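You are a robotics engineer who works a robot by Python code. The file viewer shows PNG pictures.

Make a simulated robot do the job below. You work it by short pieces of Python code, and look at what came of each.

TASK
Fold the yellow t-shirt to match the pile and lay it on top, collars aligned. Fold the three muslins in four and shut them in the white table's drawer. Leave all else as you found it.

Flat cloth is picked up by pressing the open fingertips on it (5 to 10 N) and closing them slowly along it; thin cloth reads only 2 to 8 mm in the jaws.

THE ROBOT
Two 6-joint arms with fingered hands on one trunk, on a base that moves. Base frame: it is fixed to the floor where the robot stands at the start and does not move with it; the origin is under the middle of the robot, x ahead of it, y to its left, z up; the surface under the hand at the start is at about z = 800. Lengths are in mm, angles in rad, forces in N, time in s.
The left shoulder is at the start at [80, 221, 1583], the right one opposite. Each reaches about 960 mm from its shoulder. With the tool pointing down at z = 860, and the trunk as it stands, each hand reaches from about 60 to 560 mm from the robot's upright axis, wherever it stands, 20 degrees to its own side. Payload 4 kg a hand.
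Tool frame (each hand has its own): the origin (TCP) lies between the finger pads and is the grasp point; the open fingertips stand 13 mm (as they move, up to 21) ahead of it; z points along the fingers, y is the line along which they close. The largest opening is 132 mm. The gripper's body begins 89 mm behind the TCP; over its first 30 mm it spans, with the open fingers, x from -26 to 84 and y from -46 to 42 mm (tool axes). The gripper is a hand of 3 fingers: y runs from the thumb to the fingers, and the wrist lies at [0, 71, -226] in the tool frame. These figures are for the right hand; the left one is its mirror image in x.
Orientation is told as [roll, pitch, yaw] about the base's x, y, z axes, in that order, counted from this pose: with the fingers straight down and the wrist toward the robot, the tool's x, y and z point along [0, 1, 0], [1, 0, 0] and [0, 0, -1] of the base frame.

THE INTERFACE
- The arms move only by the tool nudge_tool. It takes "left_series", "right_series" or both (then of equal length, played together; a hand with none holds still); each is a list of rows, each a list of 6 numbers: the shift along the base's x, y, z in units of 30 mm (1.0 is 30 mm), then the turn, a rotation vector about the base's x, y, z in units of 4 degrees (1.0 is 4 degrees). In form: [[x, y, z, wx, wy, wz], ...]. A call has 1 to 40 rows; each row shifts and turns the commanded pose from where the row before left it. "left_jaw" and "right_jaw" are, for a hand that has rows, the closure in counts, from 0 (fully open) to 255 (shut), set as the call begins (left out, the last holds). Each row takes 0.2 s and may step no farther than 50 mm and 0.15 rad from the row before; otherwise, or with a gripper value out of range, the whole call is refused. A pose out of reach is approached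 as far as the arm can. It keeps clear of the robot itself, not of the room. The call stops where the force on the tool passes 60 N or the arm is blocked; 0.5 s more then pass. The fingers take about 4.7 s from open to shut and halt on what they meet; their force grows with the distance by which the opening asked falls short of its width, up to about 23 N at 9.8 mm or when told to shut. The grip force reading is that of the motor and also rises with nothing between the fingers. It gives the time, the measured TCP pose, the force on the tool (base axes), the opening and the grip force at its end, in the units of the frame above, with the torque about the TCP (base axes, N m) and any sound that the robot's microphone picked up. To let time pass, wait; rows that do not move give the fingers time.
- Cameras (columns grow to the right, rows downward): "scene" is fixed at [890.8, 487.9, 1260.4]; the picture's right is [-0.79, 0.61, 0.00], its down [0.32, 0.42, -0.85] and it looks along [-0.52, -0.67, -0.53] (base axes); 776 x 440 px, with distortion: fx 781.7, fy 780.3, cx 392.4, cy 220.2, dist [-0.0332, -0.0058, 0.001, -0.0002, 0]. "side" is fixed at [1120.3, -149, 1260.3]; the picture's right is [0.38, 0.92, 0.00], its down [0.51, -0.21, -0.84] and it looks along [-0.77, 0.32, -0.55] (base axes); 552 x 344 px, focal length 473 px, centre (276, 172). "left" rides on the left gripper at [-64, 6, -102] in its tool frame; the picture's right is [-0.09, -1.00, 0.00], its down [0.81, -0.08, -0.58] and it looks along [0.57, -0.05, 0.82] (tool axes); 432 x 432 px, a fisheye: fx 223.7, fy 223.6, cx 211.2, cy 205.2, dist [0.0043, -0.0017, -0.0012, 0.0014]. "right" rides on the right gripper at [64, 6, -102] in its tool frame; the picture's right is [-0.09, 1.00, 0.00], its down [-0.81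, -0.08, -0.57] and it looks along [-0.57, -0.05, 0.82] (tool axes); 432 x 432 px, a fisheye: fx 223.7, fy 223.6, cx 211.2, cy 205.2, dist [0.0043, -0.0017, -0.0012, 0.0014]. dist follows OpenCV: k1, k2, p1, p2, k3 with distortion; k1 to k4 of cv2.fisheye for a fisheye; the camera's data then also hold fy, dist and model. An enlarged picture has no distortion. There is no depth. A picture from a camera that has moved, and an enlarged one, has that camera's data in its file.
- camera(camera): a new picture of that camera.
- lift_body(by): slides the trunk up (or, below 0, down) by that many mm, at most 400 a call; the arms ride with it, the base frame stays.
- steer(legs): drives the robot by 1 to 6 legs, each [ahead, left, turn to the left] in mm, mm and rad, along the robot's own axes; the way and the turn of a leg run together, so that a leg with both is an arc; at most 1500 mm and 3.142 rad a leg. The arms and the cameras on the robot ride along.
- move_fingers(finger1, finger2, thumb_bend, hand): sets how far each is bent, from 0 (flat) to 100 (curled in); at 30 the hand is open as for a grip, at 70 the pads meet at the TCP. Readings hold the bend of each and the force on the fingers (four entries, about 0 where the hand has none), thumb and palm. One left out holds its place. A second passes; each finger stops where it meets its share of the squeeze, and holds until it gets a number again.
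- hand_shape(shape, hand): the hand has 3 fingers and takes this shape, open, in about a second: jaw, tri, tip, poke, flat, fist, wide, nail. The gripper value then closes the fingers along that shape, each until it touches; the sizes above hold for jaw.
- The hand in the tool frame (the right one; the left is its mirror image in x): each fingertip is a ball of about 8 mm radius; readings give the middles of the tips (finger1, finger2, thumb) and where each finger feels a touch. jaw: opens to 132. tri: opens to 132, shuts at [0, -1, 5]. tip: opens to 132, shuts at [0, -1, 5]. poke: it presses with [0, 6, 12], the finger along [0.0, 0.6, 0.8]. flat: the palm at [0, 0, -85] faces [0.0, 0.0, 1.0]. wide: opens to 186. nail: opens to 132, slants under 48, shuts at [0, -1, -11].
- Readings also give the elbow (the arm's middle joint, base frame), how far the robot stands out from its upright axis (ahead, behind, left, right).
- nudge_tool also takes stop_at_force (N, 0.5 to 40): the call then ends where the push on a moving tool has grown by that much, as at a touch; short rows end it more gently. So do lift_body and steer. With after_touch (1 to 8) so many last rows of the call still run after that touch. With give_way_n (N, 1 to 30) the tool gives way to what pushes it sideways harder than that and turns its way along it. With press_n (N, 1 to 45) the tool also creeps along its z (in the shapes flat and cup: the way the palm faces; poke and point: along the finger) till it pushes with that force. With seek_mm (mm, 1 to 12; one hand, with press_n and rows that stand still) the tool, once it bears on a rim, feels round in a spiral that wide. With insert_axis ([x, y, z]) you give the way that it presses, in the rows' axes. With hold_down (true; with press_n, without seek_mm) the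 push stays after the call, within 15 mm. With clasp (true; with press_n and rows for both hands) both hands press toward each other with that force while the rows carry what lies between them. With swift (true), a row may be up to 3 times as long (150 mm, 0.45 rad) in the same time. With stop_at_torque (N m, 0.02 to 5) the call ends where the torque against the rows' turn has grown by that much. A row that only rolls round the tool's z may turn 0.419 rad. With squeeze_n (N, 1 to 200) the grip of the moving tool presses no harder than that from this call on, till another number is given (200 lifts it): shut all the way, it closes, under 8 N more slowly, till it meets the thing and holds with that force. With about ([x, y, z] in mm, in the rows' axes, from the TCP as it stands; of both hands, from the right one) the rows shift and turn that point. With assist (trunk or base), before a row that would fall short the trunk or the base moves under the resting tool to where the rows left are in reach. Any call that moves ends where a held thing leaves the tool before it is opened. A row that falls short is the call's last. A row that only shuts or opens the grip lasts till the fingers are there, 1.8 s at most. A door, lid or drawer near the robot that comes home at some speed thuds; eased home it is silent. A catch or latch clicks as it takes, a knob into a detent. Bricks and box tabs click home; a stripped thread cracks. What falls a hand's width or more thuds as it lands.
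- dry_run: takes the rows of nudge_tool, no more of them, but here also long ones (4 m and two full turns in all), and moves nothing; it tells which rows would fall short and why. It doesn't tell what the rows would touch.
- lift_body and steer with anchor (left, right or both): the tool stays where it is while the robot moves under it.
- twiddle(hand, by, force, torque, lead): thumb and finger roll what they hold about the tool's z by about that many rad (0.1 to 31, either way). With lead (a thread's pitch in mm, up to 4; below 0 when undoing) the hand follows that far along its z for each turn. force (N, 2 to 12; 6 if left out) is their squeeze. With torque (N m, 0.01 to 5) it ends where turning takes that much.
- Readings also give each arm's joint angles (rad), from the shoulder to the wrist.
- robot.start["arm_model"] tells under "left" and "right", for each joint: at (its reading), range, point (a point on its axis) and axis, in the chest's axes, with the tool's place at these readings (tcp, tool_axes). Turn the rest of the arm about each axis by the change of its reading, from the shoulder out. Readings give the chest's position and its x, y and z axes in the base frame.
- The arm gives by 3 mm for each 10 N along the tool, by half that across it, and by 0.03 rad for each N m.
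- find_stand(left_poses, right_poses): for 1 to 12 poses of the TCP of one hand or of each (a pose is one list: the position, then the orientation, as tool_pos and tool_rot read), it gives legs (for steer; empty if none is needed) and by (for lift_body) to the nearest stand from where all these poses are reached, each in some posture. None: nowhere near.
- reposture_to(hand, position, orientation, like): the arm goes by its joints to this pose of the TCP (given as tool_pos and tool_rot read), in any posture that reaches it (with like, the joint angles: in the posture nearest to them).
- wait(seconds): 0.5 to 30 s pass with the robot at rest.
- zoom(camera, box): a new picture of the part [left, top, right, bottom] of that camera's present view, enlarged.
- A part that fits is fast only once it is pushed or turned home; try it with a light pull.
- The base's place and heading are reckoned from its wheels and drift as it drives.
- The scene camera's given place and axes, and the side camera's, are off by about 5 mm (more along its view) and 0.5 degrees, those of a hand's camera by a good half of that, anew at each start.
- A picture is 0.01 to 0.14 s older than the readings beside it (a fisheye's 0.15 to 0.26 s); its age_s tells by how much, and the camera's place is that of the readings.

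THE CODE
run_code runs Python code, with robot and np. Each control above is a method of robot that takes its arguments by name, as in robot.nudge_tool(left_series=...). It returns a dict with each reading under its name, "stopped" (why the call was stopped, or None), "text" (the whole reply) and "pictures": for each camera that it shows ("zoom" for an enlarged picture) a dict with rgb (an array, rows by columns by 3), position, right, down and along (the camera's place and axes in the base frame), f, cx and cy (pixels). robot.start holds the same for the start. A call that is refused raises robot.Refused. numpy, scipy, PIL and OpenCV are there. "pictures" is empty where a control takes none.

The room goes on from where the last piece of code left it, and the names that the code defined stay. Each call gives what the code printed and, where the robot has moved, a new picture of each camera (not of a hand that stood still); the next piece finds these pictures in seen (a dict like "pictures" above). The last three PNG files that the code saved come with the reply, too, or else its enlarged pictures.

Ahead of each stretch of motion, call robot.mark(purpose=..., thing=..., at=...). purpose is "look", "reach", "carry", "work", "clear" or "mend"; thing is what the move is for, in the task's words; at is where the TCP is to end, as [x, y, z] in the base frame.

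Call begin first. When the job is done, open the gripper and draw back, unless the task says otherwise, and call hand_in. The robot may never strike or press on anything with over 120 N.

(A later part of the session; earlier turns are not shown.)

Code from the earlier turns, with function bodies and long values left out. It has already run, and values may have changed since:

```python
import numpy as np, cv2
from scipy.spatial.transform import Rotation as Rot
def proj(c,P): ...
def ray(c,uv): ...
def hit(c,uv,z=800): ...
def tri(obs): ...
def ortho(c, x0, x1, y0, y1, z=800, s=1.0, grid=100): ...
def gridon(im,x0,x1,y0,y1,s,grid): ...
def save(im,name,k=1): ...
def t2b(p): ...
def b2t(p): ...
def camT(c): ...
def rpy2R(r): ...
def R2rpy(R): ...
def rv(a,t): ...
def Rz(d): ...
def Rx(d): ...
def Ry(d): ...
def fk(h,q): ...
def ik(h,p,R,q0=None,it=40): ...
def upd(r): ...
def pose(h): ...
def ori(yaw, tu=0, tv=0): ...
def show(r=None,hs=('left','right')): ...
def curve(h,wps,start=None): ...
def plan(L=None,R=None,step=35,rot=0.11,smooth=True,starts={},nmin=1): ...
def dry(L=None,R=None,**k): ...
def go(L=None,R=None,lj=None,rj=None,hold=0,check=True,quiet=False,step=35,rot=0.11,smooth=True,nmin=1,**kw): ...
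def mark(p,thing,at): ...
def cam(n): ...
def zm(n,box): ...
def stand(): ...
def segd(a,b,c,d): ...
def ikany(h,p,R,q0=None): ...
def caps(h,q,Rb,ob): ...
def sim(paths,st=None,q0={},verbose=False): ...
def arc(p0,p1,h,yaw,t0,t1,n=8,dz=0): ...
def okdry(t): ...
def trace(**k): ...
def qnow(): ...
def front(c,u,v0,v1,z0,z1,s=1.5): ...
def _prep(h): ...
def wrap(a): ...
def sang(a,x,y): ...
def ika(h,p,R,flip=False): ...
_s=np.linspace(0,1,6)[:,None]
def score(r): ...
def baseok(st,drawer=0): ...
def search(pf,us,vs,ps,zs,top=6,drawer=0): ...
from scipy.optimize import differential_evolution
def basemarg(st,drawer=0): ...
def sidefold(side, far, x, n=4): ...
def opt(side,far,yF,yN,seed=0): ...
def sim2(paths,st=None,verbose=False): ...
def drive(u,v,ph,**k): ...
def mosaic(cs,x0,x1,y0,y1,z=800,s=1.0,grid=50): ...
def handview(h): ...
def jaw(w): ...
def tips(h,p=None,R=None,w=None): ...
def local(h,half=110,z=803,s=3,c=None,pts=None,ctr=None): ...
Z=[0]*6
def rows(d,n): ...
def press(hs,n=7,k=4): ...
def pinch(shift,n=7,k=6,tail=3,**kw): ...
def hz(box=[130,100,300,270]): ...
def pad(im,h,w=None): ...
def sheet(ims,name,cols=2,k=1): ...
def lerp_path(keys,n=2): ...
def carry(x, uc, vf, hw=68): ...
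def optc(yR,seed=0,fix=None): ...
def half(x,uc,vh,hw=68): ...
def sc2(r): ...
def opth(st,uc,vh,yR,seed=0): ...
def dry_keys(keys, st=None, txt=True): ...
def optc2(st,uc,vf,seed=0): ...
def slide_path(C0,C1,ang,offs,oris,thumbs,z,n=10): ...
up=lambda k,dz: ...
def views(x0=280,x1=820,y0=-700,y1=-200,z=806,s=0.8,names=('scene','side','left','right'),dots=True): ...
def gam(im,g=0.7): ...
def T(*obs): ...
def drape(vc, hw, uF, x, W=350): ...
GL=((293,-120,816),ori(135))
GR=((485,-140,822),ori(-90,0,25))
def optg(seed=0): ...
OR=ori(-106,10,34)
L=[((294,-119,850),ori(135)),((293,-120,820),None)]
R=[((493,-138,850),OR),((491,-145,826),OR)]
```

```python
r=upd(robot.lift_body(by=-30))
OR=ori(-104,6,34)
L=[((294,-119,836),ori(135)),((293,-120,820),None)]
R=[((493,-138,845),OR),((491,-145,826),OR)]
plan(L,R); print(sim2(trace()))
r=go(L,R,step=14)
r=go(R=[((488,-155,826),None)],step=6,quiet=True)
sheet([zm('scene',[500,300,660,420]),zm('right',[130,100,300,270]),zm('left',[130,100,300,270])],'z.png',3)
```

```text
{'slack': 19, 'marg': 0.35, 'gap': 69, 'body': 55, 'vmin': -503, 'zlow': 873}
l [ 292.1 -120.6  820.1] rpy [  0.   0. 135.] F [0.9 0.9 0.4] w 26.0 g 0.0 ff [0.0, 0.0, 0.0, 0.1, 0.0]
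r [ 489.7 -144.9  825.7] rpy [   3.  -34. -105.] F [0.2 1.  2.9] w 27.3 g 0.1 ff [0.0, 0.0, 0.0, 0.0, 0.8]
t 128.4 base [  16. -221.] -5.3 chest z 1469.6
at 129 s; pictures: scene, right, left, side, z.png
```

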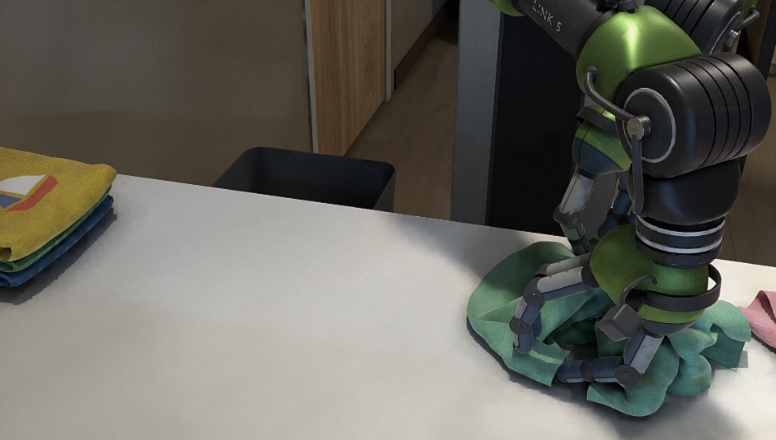

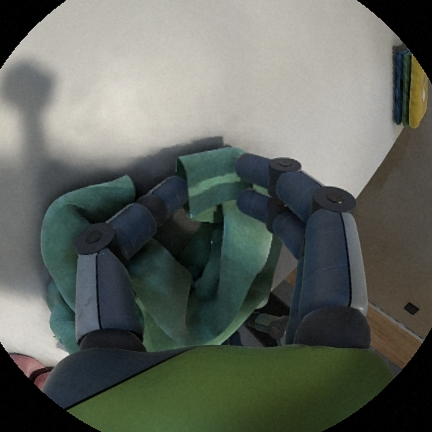

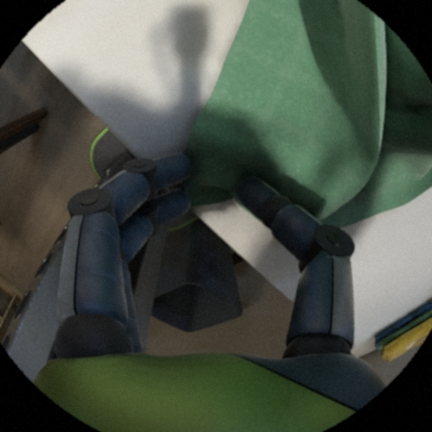

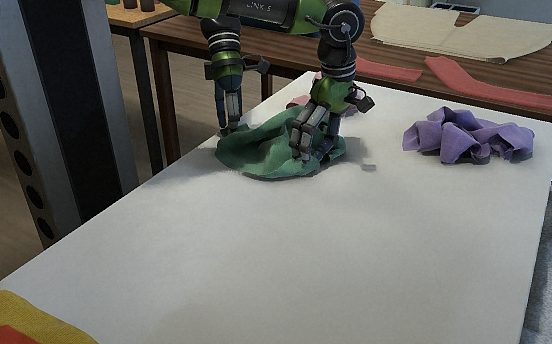

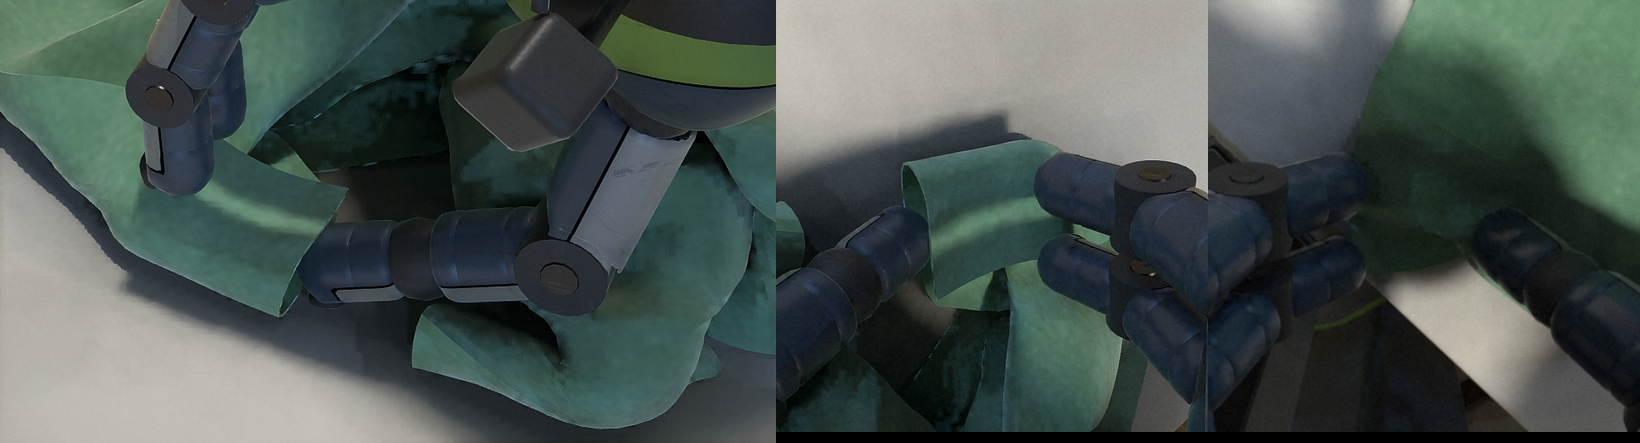

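```python
r=upd(robot.nudge_tool(right_series=rows((0,0,-3),4)+[Z]*3,right_jaw=255))
r=press(['left'],n=6,k=3); r=pinch({'left':(6,-6,0)},n=6,k=3,tail=4); show()
mark('work','green muslin, lift it by two corners and spread it',(560,-220,1180))
r=go([((305,-125,885),ori(130))],[((485,-185,890),ori(-100,0,22))],step=20)
sheet([zm('scene',[440,180,700,400]),zm('right',[130,100,300,270]),zm('left',[130,100,300,270])],'z.png',3)
```

```text
l [ 300.1 -128.3  815.4] rpy [  0.   1. 135.] F [ 1.6 -0.2  6.2] w 0.0 g 22.5 ff [0.1, 0.0, 0.0, 0.0, 1.5]
r [ 488.  -155.4  822.4] rpy [   3.  -34. -105.] F [0.  0.7 2.1] w 0.0 g 22.2 ff [0.1, 0.0, 0.1, 0.0, 0.0]
t 135.7 base [  16. -221.] -5.3 chest z 1469.6 
l [ 303.9 -123.7  882.6] rpy [ -0.  -0. 130.] F [ 0.4  0.4 -0.2] w 0.0 g 22.7 ff [0.0, 0.1, 0.0, 0.0, 0.0]
r [ 484.6 -186.   890.1] rpy [   4.  -22. -101.] F [0.6 0.8 1.2] w 0.0 g 22.8 ff [0.0, 0.1, 0.0, 0.0, 0.0]
t 137.3 base [  16. -221.] -5.3 chest z 1469.6
at 137 s; pictures: scene, right, left, side, z.png
```

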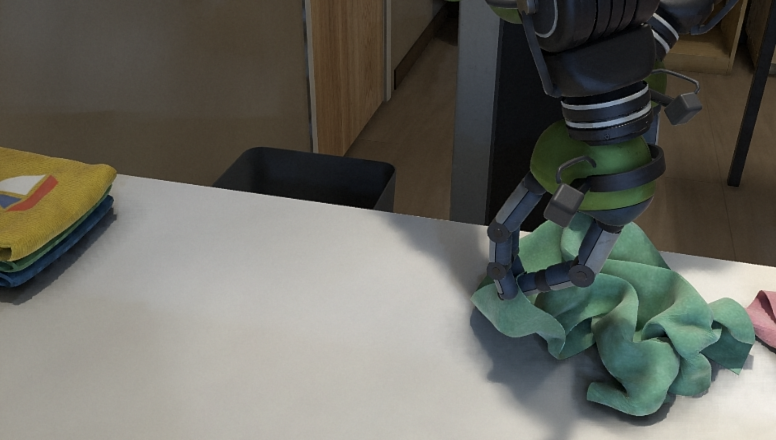

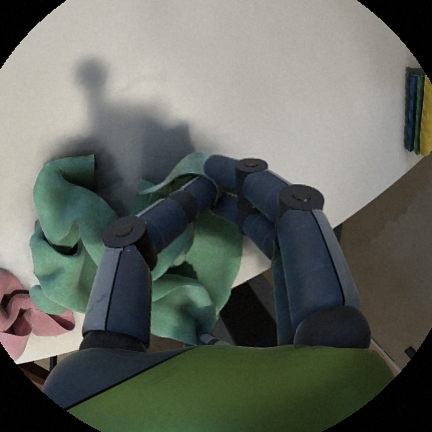

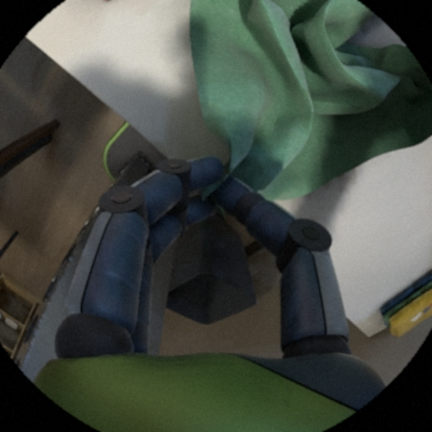

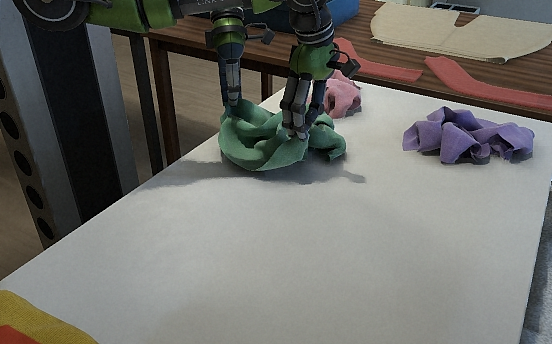

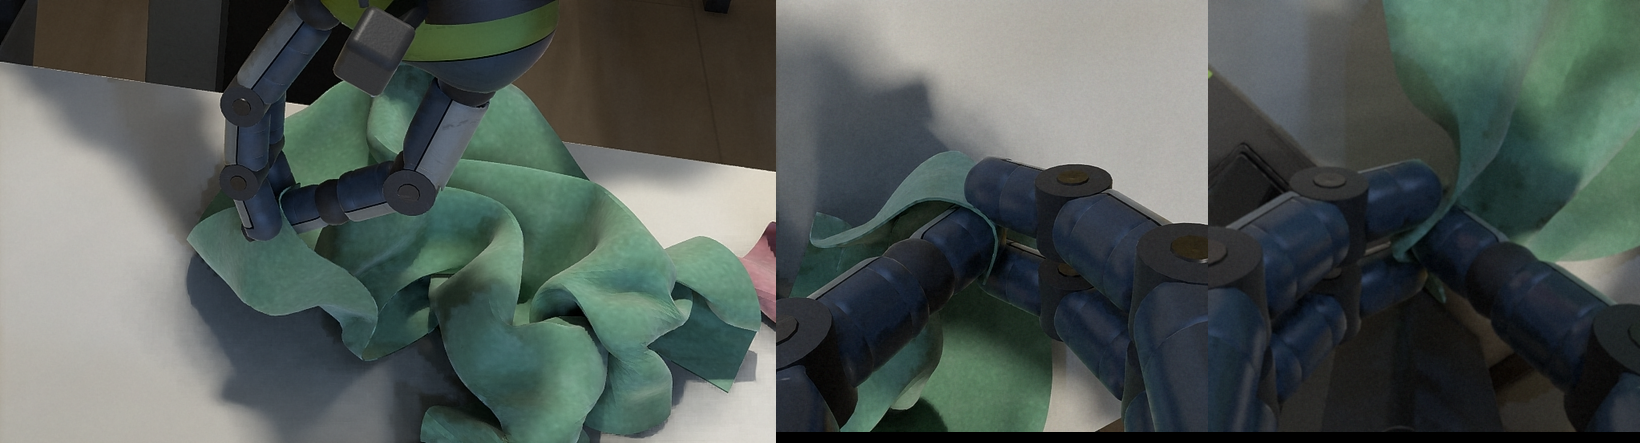

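```python
HL=ori(105,-45,38); HR=ori(-105,-45,-38)
L=[((400,-130,1020),ori(118,-15,15)),((520,-190,1150),ori(108,-38,32)),((570,-230,1190),HL)]
R=[((505,-330,1020),ori(-102,-15,-5)),((550,-480,1150),ori(-104,-38,-30)),((570,-530,1190),HR)]
plan(L,R); print(sim2(trace()))
r=go(L,R,step=35)
r=upd(robot.wait(seconds=0.7)); show()
```

```text
{'slack': 123, 'marg': 0.14, 'gap': 74, 'body': 35, 'vmin': -767, 'zlow': 949}
l [ 570.6 -230.1 1190.6] rpy [-43.  44.  87.] F [ 1.5  2.3 -4. ] w 0.0 g 22.9 ff [0.0, 0.0, 0.0, 0.0, 0.0]
r [ 570.8 -528.8 1189.6] rpy [ 43.  45. -86.] F [-3.   1.7 -1. ] w 0.0 g 22.7 ff [0.1, 0.0, 0.0, 0.0, 0.0]
t 141.4 base [  16. -221.] -5.3 chest z 1469.6 
l [ 570.5 -230.3 1189.9] rpy [-43.  44.  87.] F [ 1.2  2.4 -4.3] w 0.0 g 23.0 ff [0.0, 0.0, 0.0, 0.0, 0.0]
r [ 571.  -528.9 1189.5] rpy [ 43.  45. -86.] F [-2.6  1.4 -1.3] w 0.0 g 22.7 ff [0.0, 0.0, 0.0, 0.0, 0.0]
t 142.2 base [  16. -221.] -5.3 chest z 1469.6
at 142 s; pictures: scene, right, left, side
```

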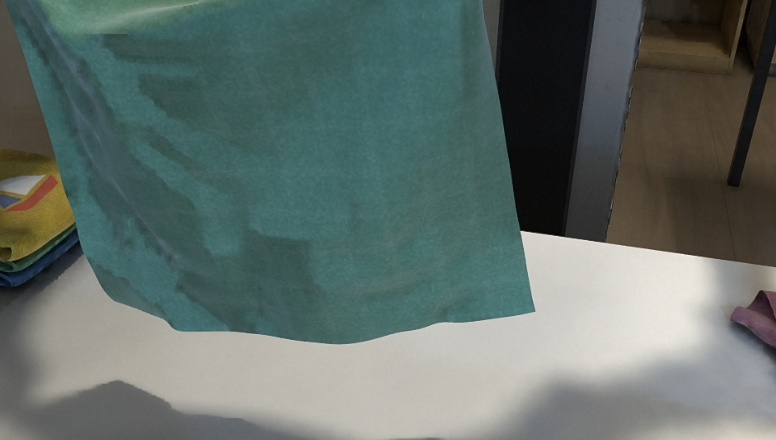

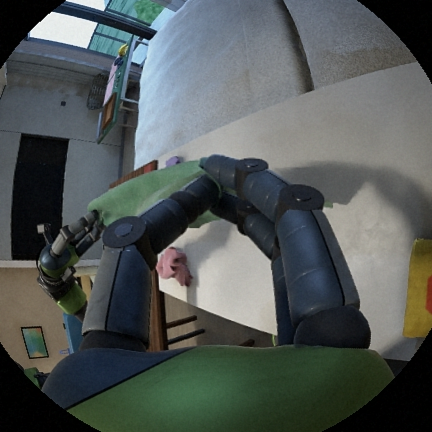

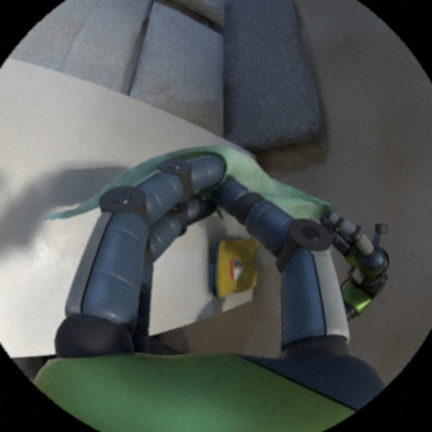

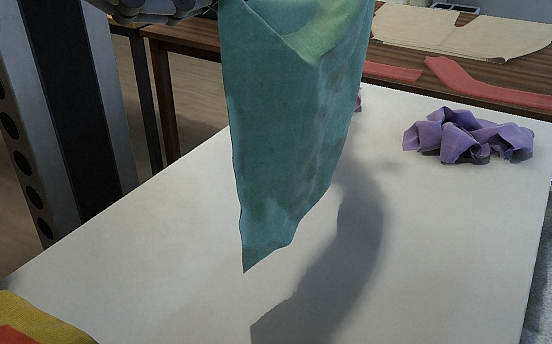

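```python
sc,sd,cl,cr=[cam(n) for n in ('scene','side','left','right')]
a=T((sc,(535,312)),(cl,(48,217)))
b=T((sd,(244,273)),(cr,(333,206)))
b2=T((sd,(244,273)),(sc,(113,300)))
print(np.linalg.norm(a-b), np.linalg.norm(a-pose('left')[0]), np.linalg.norm(b-pose('right')[0]))
sheet([zm('left',[170,110,370,260]),zm('right',[60,120,260,270])],'z.png',2,1.5)
```

```text
[ 555. -172.  911.] [8.4, 8.4]
[ 584. -497.  885.] [5.2, 5.2]
[ 587. -490.  880.] [2.6, 2.6]
327.51743854486057 284.9809094473734 306.6067816443729
at 146 s; pictures: z.png
```

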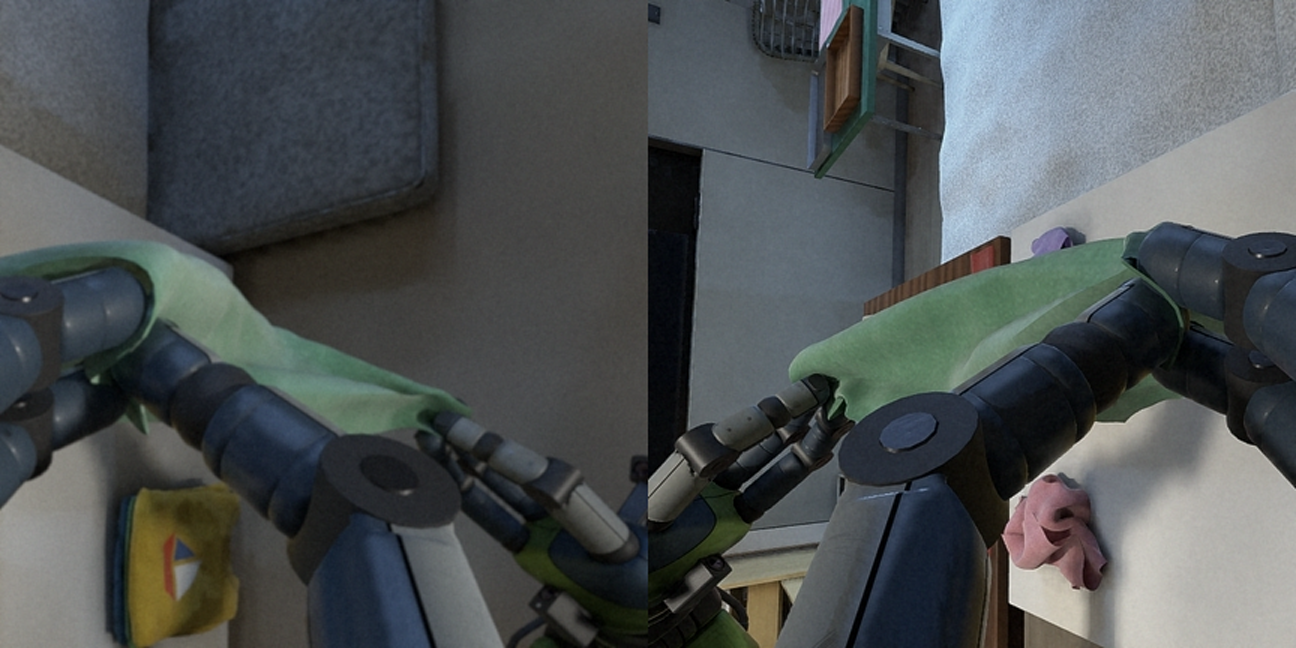

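```python
mark('work','green muslin, lay it out and fold it in half',(478,-255,825))
def HO(s,out,tu,yo): return ori(s*(90+yo),tu,s*out)
P=[(605,1150,(38,-45,15)),(575,1100,(35,-40,18)),(480,1045,(25,-28,22)),(385,995,(18,-15,26)),(328,968,(14,-8,28))]
L=[((u,-255,z-12),HO(1,*o)) for u,z,o in P]; R=[((u,-557,z+8),HO(-1,*o)) for u,z,o in P]
plan(L,R); print(sim2(trace()))
r=go(L,R,step=25)
sheet(views(250,650,-680,-130,z=802,s=1.4,names=('scene','side')),'o.png')
```

```text
{'slack': 182, 'marg': -0.05, 'gap': 220, 'body': 18, 'vmin': -793, 'zlow': 1018}
DRY: right hand would fall short: row 16, 17 (row 16: joint 5 at its end (1 is at the shoulder); short by 17.0 mm and 0.035 rad; the last pose is in reach with the trunk moved by 50.0 mm; with assist the robot looks for a place from which the rows are in reach)
left fingertips at the last pose, as now bent (base frame): [[418.0, 5.0, 951.0], [407.0, -16.0, 949.0], [422.0, -10.0, 953.0]]
right fingertips at the last pose, as now bent (base frame): [[609.0, -249.0, 970.0], [586.0, -252.0, 969.0], [596.0, -244.0, 973.0]]
Traceback (most recent call last):
  File "code64", line 7, in <module>
    r=go(L,R,step=25)
RuntimeError: dry run
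at 146 s; pictures: scene, side
```

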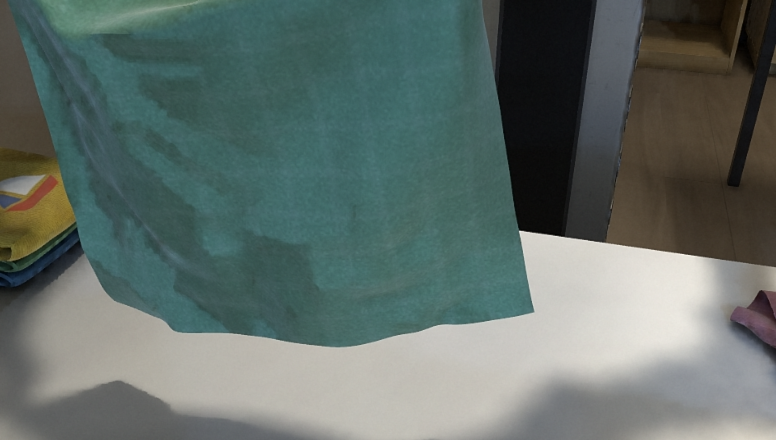

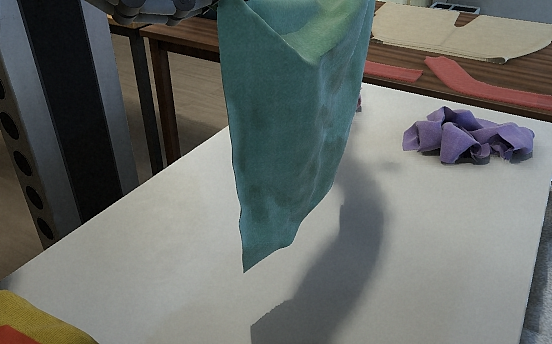

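```python
from scipy.optimize import minimize
def one(h,p,R,st):
    Rb=Rz(st[2]); ob=np.array([st[0],st[1],st[3]])+Rb@[4.7,0,0]
    pl=Rb.T@(np.array(p,float)-ob); Rl=Rb.T@R; q,over,mg,sh,el,w=ika(h,pl,Rl)
    m=min(mg[0],mg[1],mg[3],mg[4],mg[5],mg[2] if q[3]>1.5 else 9, -q[5]-0.15)
    pts=np.vstack([(sh+_s*(el-sh))[2:],el+_s*(w-el)]); bx=np.maximum(np.abs(pts[:,:2]-[-80,0])-[110,120],0)
    return m,720-np.linalg.norm(w-sh),np.linalg.norm(bx,axis=1).min()-55
def fit(h,p,R,st=None,mg=0.16,sl=20,wz=0.4):
    st=st or stand()
    def viol(x):
        m,s,b=one(h,p,Rot.from_rotvec(x).as_matrix()@R,st); return max(0,mg-m)**2*400+(max(0,sl-s)/150)**2*400+(max(0,5-b)/150)**2*400
    if viol(np.zeros(3))==0: return R
    r=minimize(lambda x: x[0]**2+x[1]**2+wz*x[2]**2+viol(x),np.zeros(3),method='Nelder-Mead',options=dict(initial_simplex=np.vstack([np.zeros(3),0.2*np.eye(3)]),xatol=3e-3,fatol=1e-4))
    if np.linalg.norm(r.x)>0.05: print('  fit',h[0],np.round(p),np.degrees(r.x).round())
    return Rot.from_rotvec(r.x).as_matrix()@R
def fits(h,W,st=None,**k): return [(p,fit(h,p,R,st,**k)) for p,R in W]
L=fits('left',L); R=fits('right',R)
plan(L,R); print(sim2(trace()))
r=go(L,R,step=25)
sheet(views(250,650,-680,-130,z=802,s=1.4,names=('scene','side')),'o.png')
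```

```text
fit r [ 385 -557 1003] [-1. -1. -9.]
  fit r [ 328 -557  976] [ -5.   8. -17.]
{'slack': 182, 'marg': 0.16, 'gap': 227, 'body': 5, 'vmin': -793, 'zlow': 1018}
l [ 327.5 -254.5  956.2] rpy [ -1.  16. 118.] F [ 1.1  0.6 -0.3] w 0.0 g 23.2 ff [0.1, 0.1, 0.0, 0.1, 0.1]
r [ 327.1 -556.5  976.7] rpy [  -3.    7. -136.] F [-0.5  1.  -0.5] w 0.0 g 23.5 ff [0.0, 0.1, 0.1, 0.0, 0.0]
t 153.1 base [  16. -221.] -5.3 chest z 1469.6
at 154 s; pictures: scene, right, left, side, o.png
```

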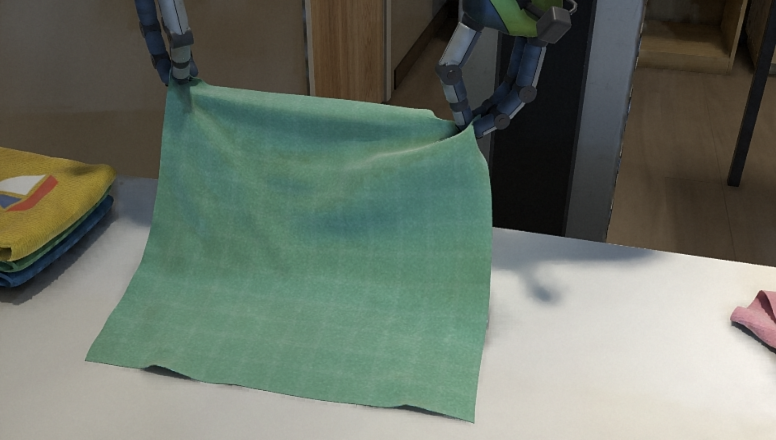

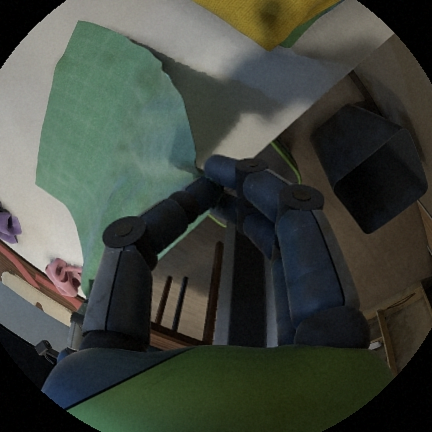

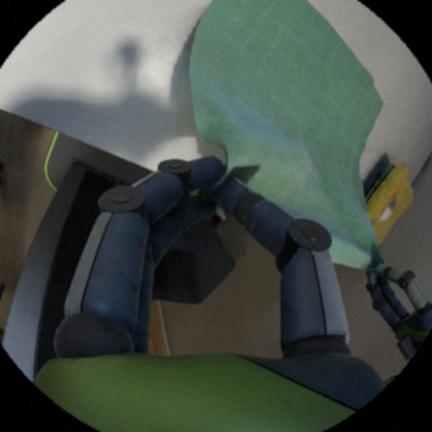

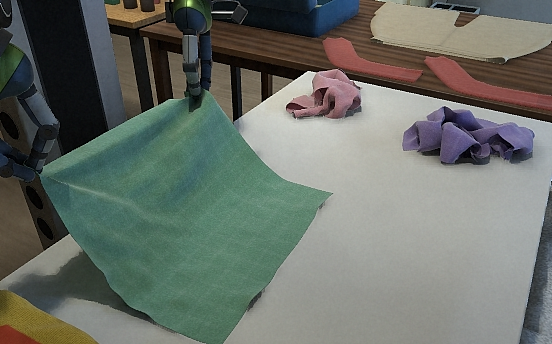

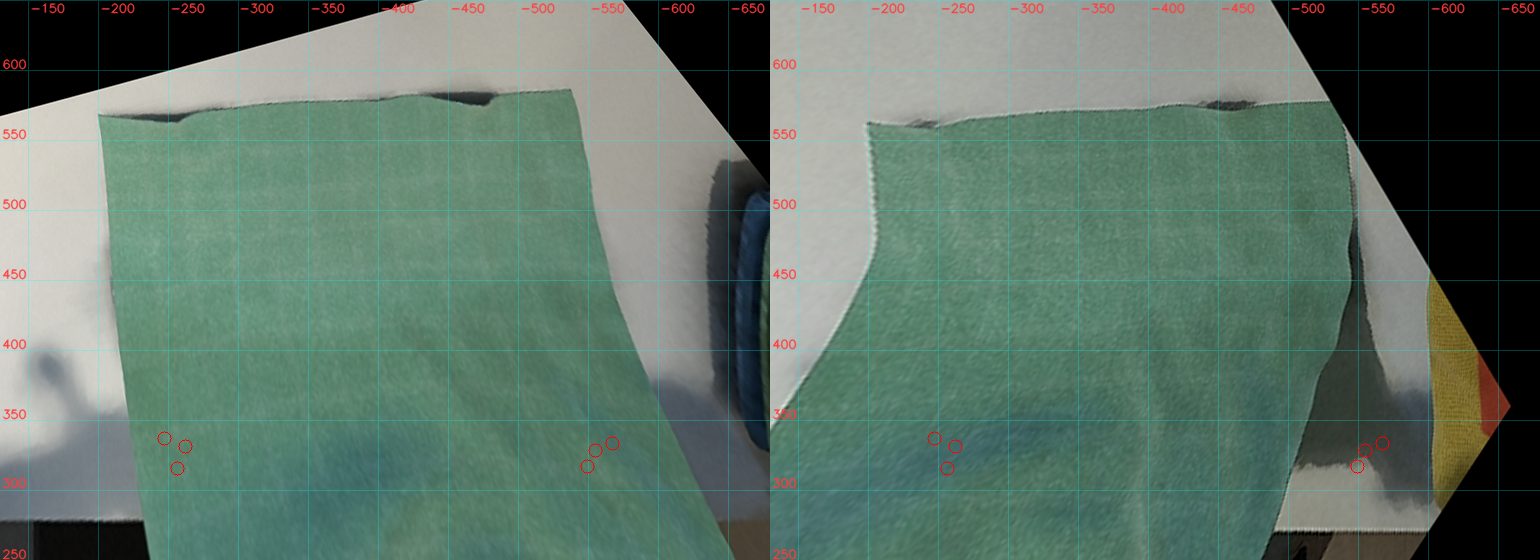

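```python
cl,cr=cam('left'),cam('right')
print(hit(cr,(79,21),802).round(),hit(cr,(36,183),802).round(),hit(cl,(383,102),802).round())
L=[((375,-245,935),HO(1,14,-4,24)),((440,-236,912),HO(1,12,5,18)),((495,-231,866),HO(1,10,14,12)),((520,-229,828),HO(1,8,20,8))]
R=[((385,-546,955),HO(-1,10,-2,38)),((462,-537,930),HO(-1,10,5,26)),((526,-532,876),HO(-1,10,14,14)),((553,-530,828),HO(-1,8,20,8))]
L=fits('left',L); R=fits('right',R)
plan(L,R); print(sim2(trace()))
r=go(L,R,step=20)
sheet(views(330,650,-620,-150,z=804,s=1.6),'o.png')
```

```text
[ 566. -547.  802.] [ 553. -218.  802.] [ 572. -543.  802.]
  fit r [ 553 -530  828] [-3. -4. -4.]
{'slack': 20, 'marg': 0.15, 'gap': 226, 'body': 5, 'vmin': -702, 'zlow': 879}
l [ 520.2 -229.9  828.1] rpy [21.  5. 99.] F [ 0.8 -1.1  1.6] w 0.0 g 23.3 ff [0.1, 0.0, 0.0, 0.1, 0.1]
r [ 554.1 -530.6  826.6] rpy [ -17.    3. -103.] F [-1.2  1.8 -0.7] w 0.0 g 23.4 ff [0.0, 0.1, 0.0, 0.0, 0.1]
t 160.5 base [  16. -221.] -5.3 chest z 1469.6
at 161 s; pictures: scene, right, left, side, o.png
```

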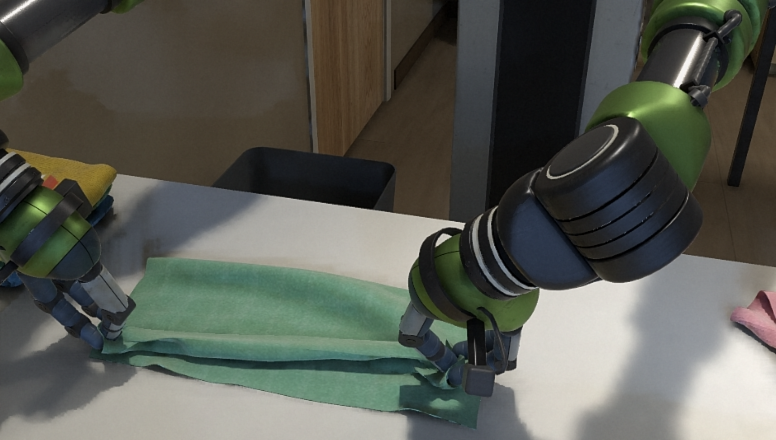

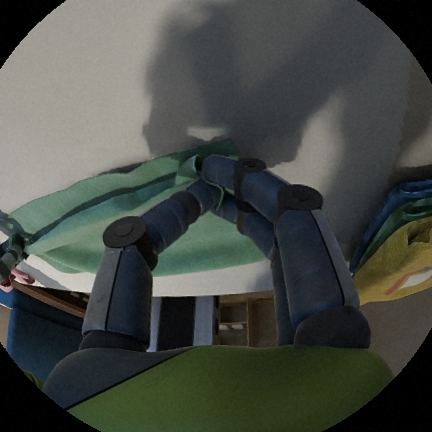

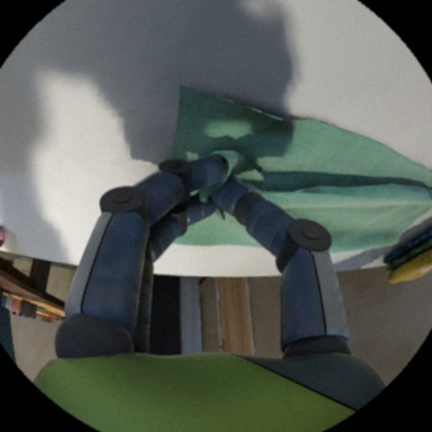

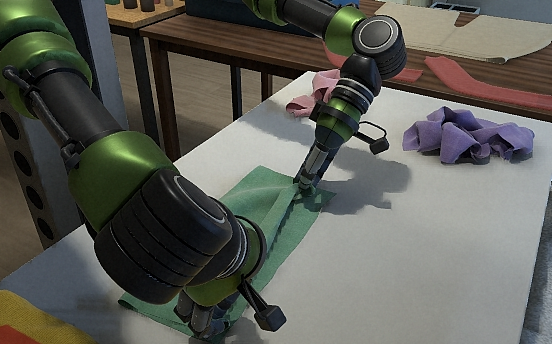

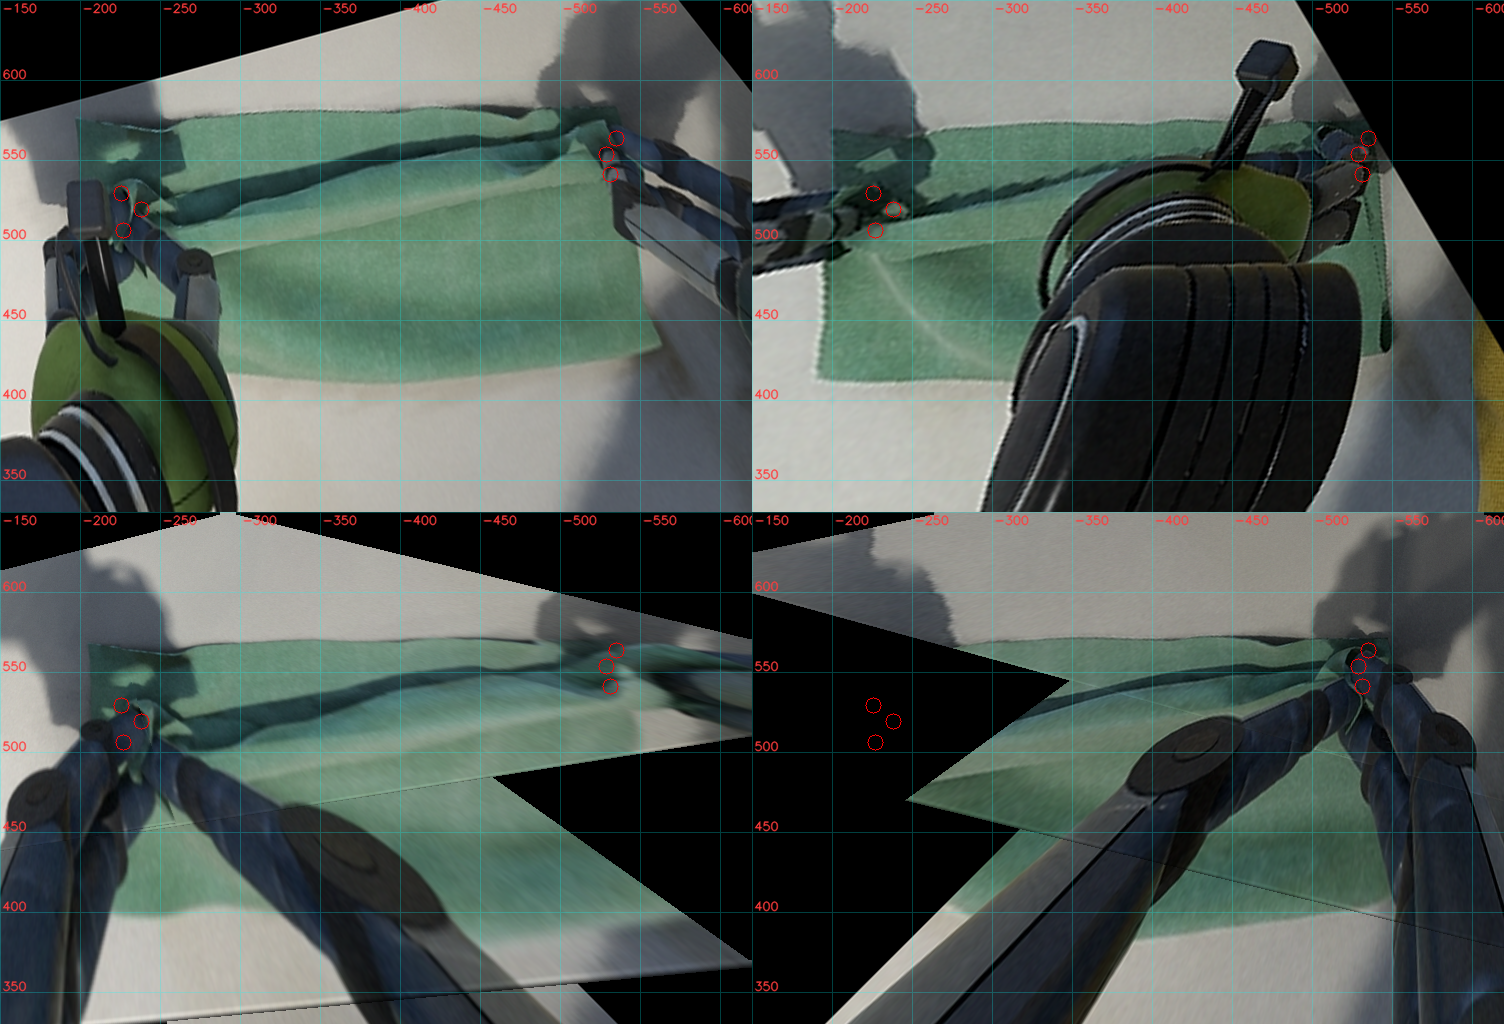

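```python
sheet([zm('scene',[370,320,530,430]),zm('scene',[60,290,220,400]),zm('left',[160,110,290,250]),zm('right',[150,110,280,250])],'z.png',2)
```

```text
at 161 s; pictures: z.png
```

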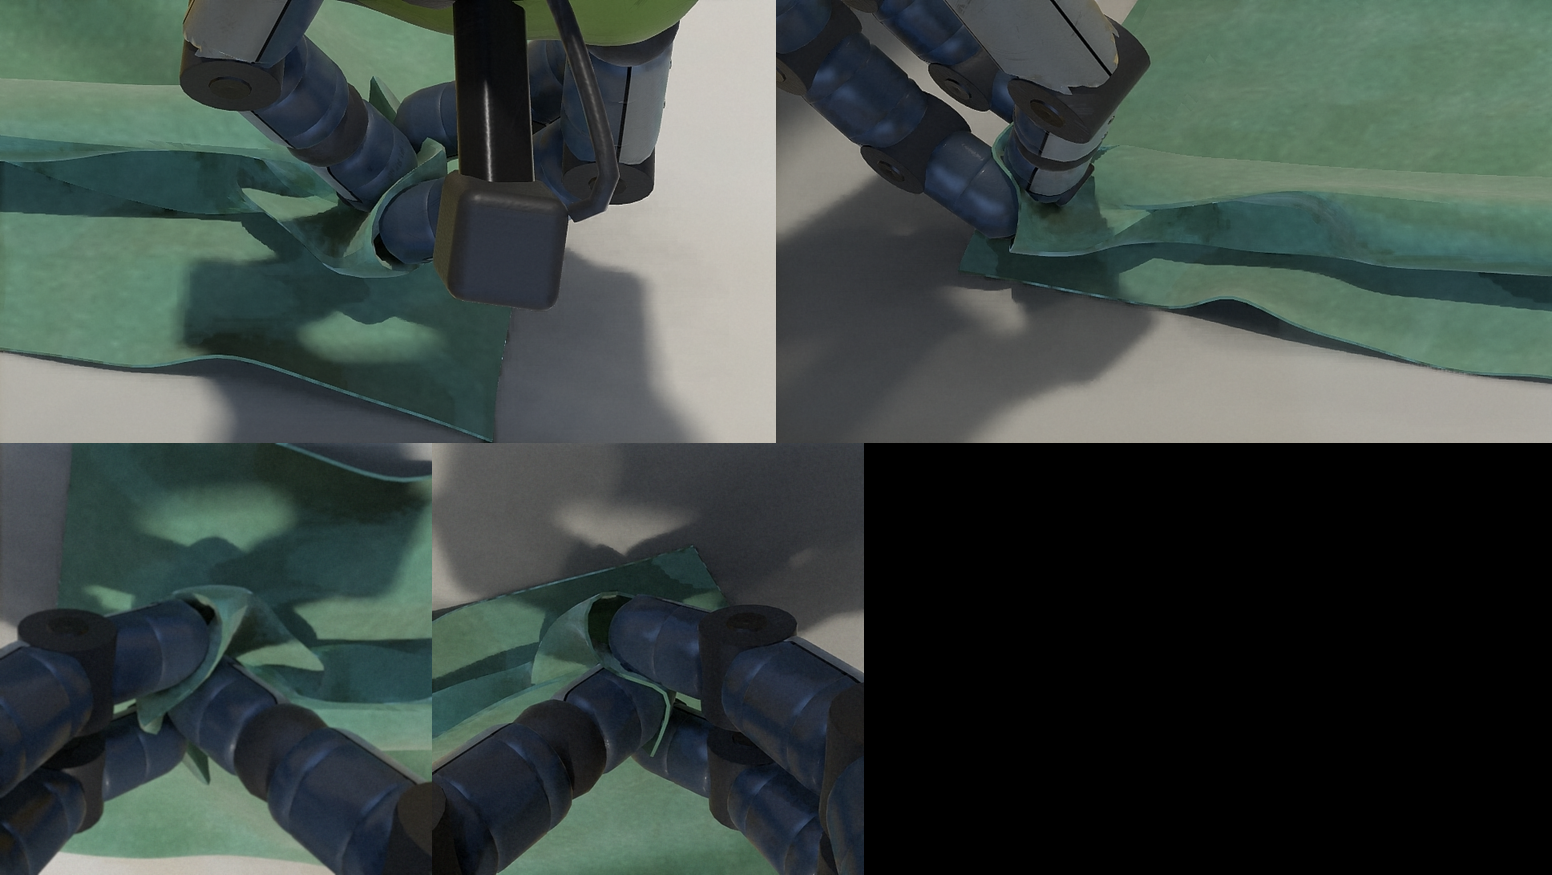

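```python
r=go([((511,-228,822),HO(1,8,8,8))],[((540,-531,822),HO(-1,8,8,12))],step=6,quiet=True)
mark('clear','green muslin',(530,-200,880))
r=go([((512,-226,823),None)],[((541,-533,823),None)],lj=jaw(24),rj=jaw(24),nmin=2,hold=2,quiet=True)
L=[((525,-215,835),None),((535,-200,885),ori(92))]; R=[((550,-542,835),None),((550,-540,885),ori(-100))]
r=go(L,R,step=18)
sheet([zm('scene',[60,230,520,440]),zm('side',[100,150,360,344])]+views(330,650,-620,-150,z=804,s=1.6,names=('scene','left')),'o.png')
```

```text
l [ 534.7 -200.6  884.6] rpy [-0.  0. 92.] F [0.6 0.7 0.2] w 22.9 g 0.0 ff [0.1, 0.0, 0.1, 0.0, 0.0]
r [ 549.9 -539.3  884.9] rpy [   0.    0. -100.] F [-0.6 -0.2 -0.6] w 25.5 g 0.1 ff [0.0, 0.0, 0.0, 0.0, 0.1]
t 165.8 base [  16. -221.] -5.3 chest z 1469.6
at 166 s; pictures: scene, right, left, side, o.png
```

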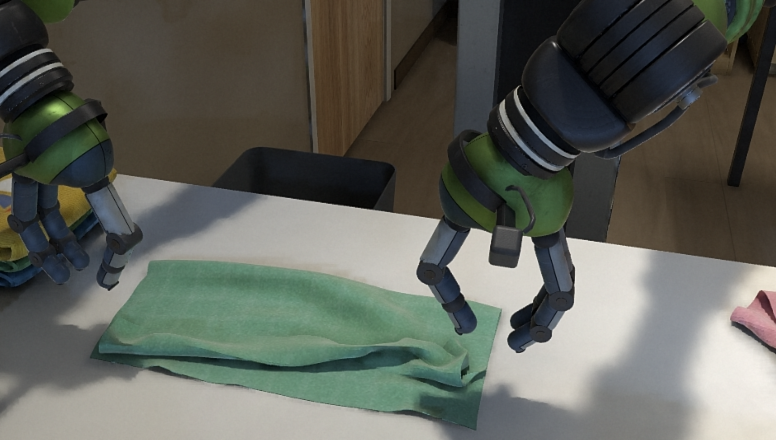

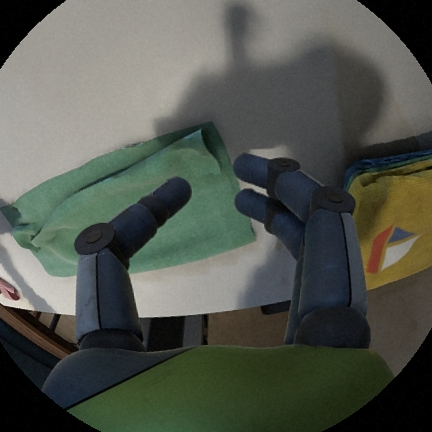

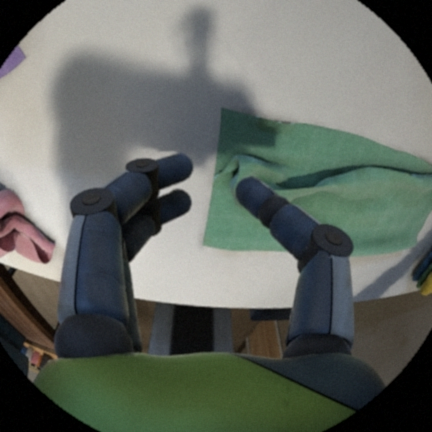

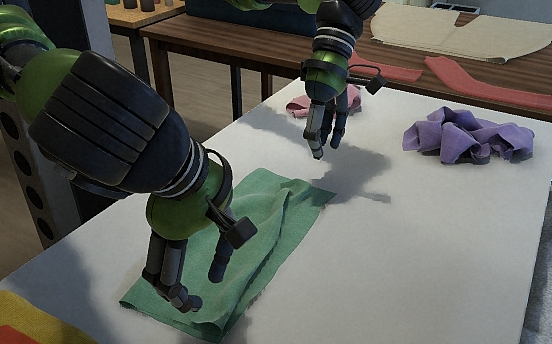

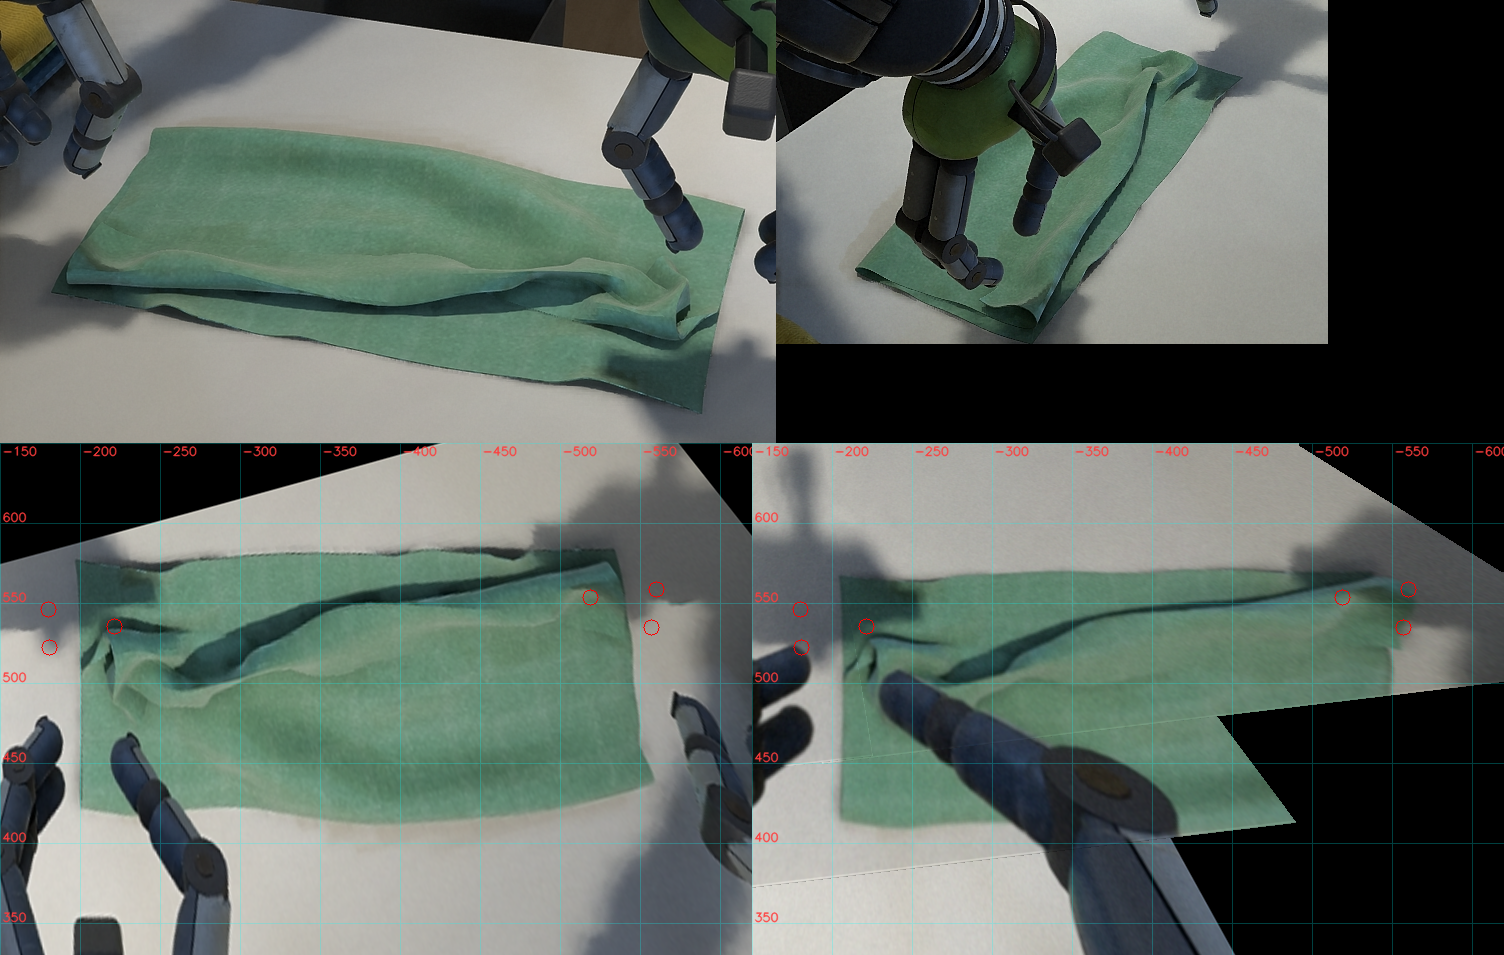

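```python
Z1=zm('scene',[380,320,500,410]);Z2=zm('side',[270,160,340,210]);Z3=zm('left',[200,120,290,210]);Z4=zm('right',[165,105,255,195]);Z5=zm('side',[165,290,245,344]);Z6=zm('scene',[80,310,170,380])
sheet([Z1,Z2,Z3,Z6,Z5,Z4],'z.png',3)
```

```text
at 166 s; pictures: z.png
```

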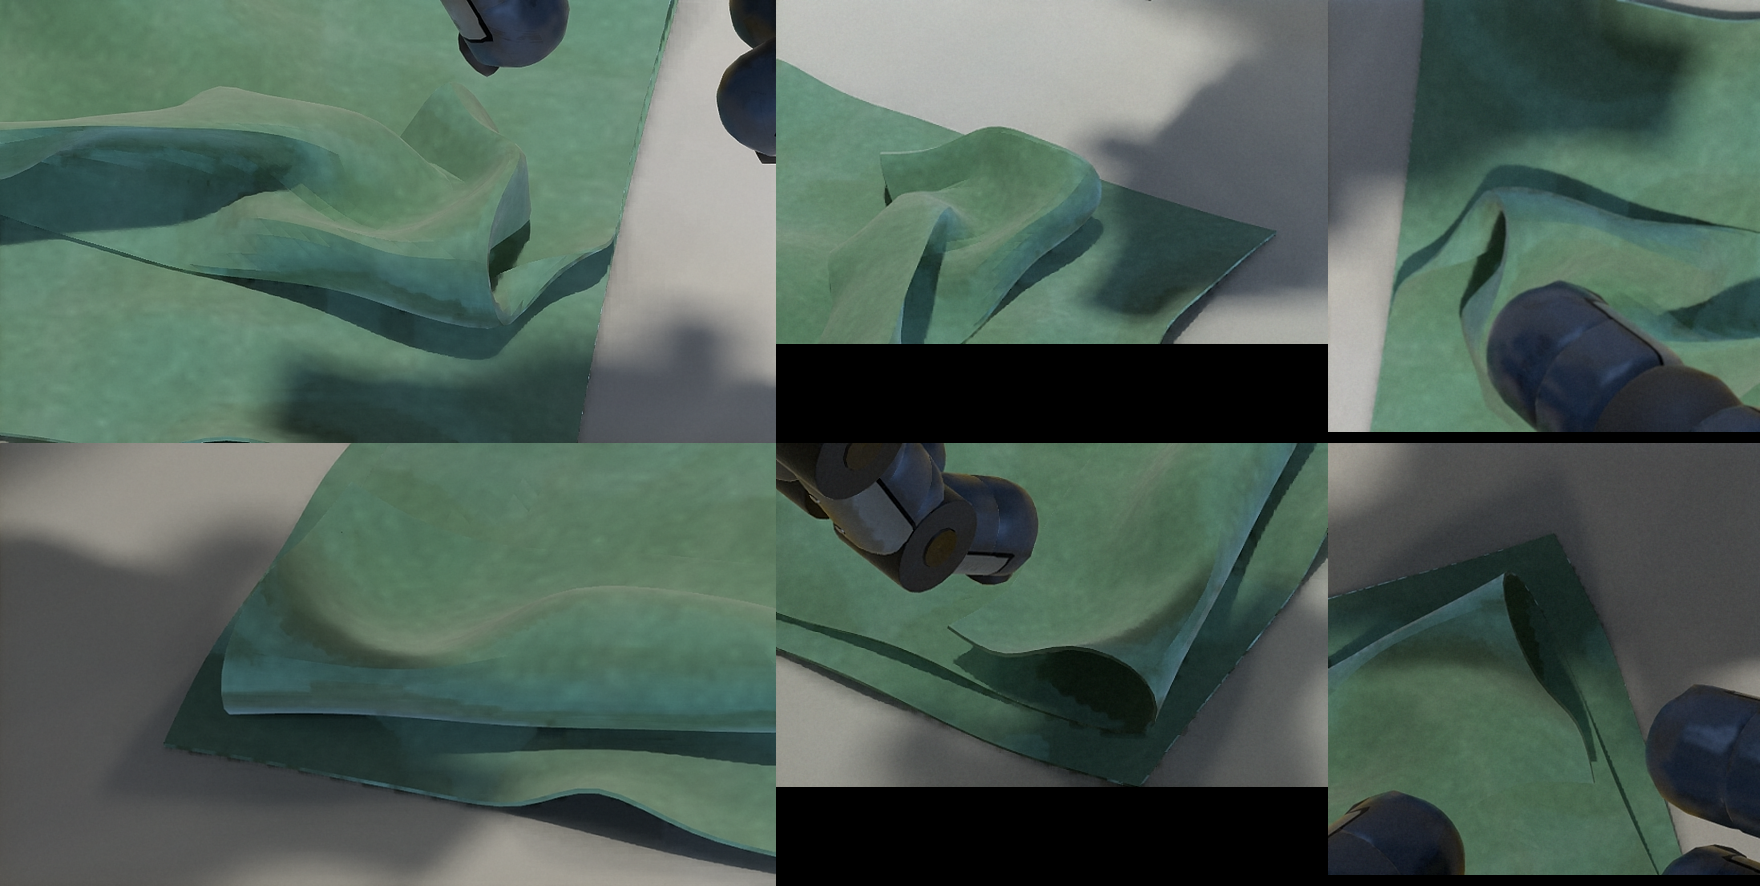

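```python
T((Z5,(172,184)),(Z4,(265,340)))
T((Z2,(104,153)),(Z1,(450,85)))
T((Z2,(322,195)),(Z1,(495,300)))
T((Z5,(375,250)),(Z4,(177,132)))
```

```text
[ 541. -543.  838.] [3.4, 3.4]
[ 483. -234.  814.] [1.8, 1.8]
[ 532. -216.  810.] [0.5, 0.5]
[ 578. -537.  835.] [4.6, 4.6]
at 166 s; pictures: none, as the robot has not moved
```

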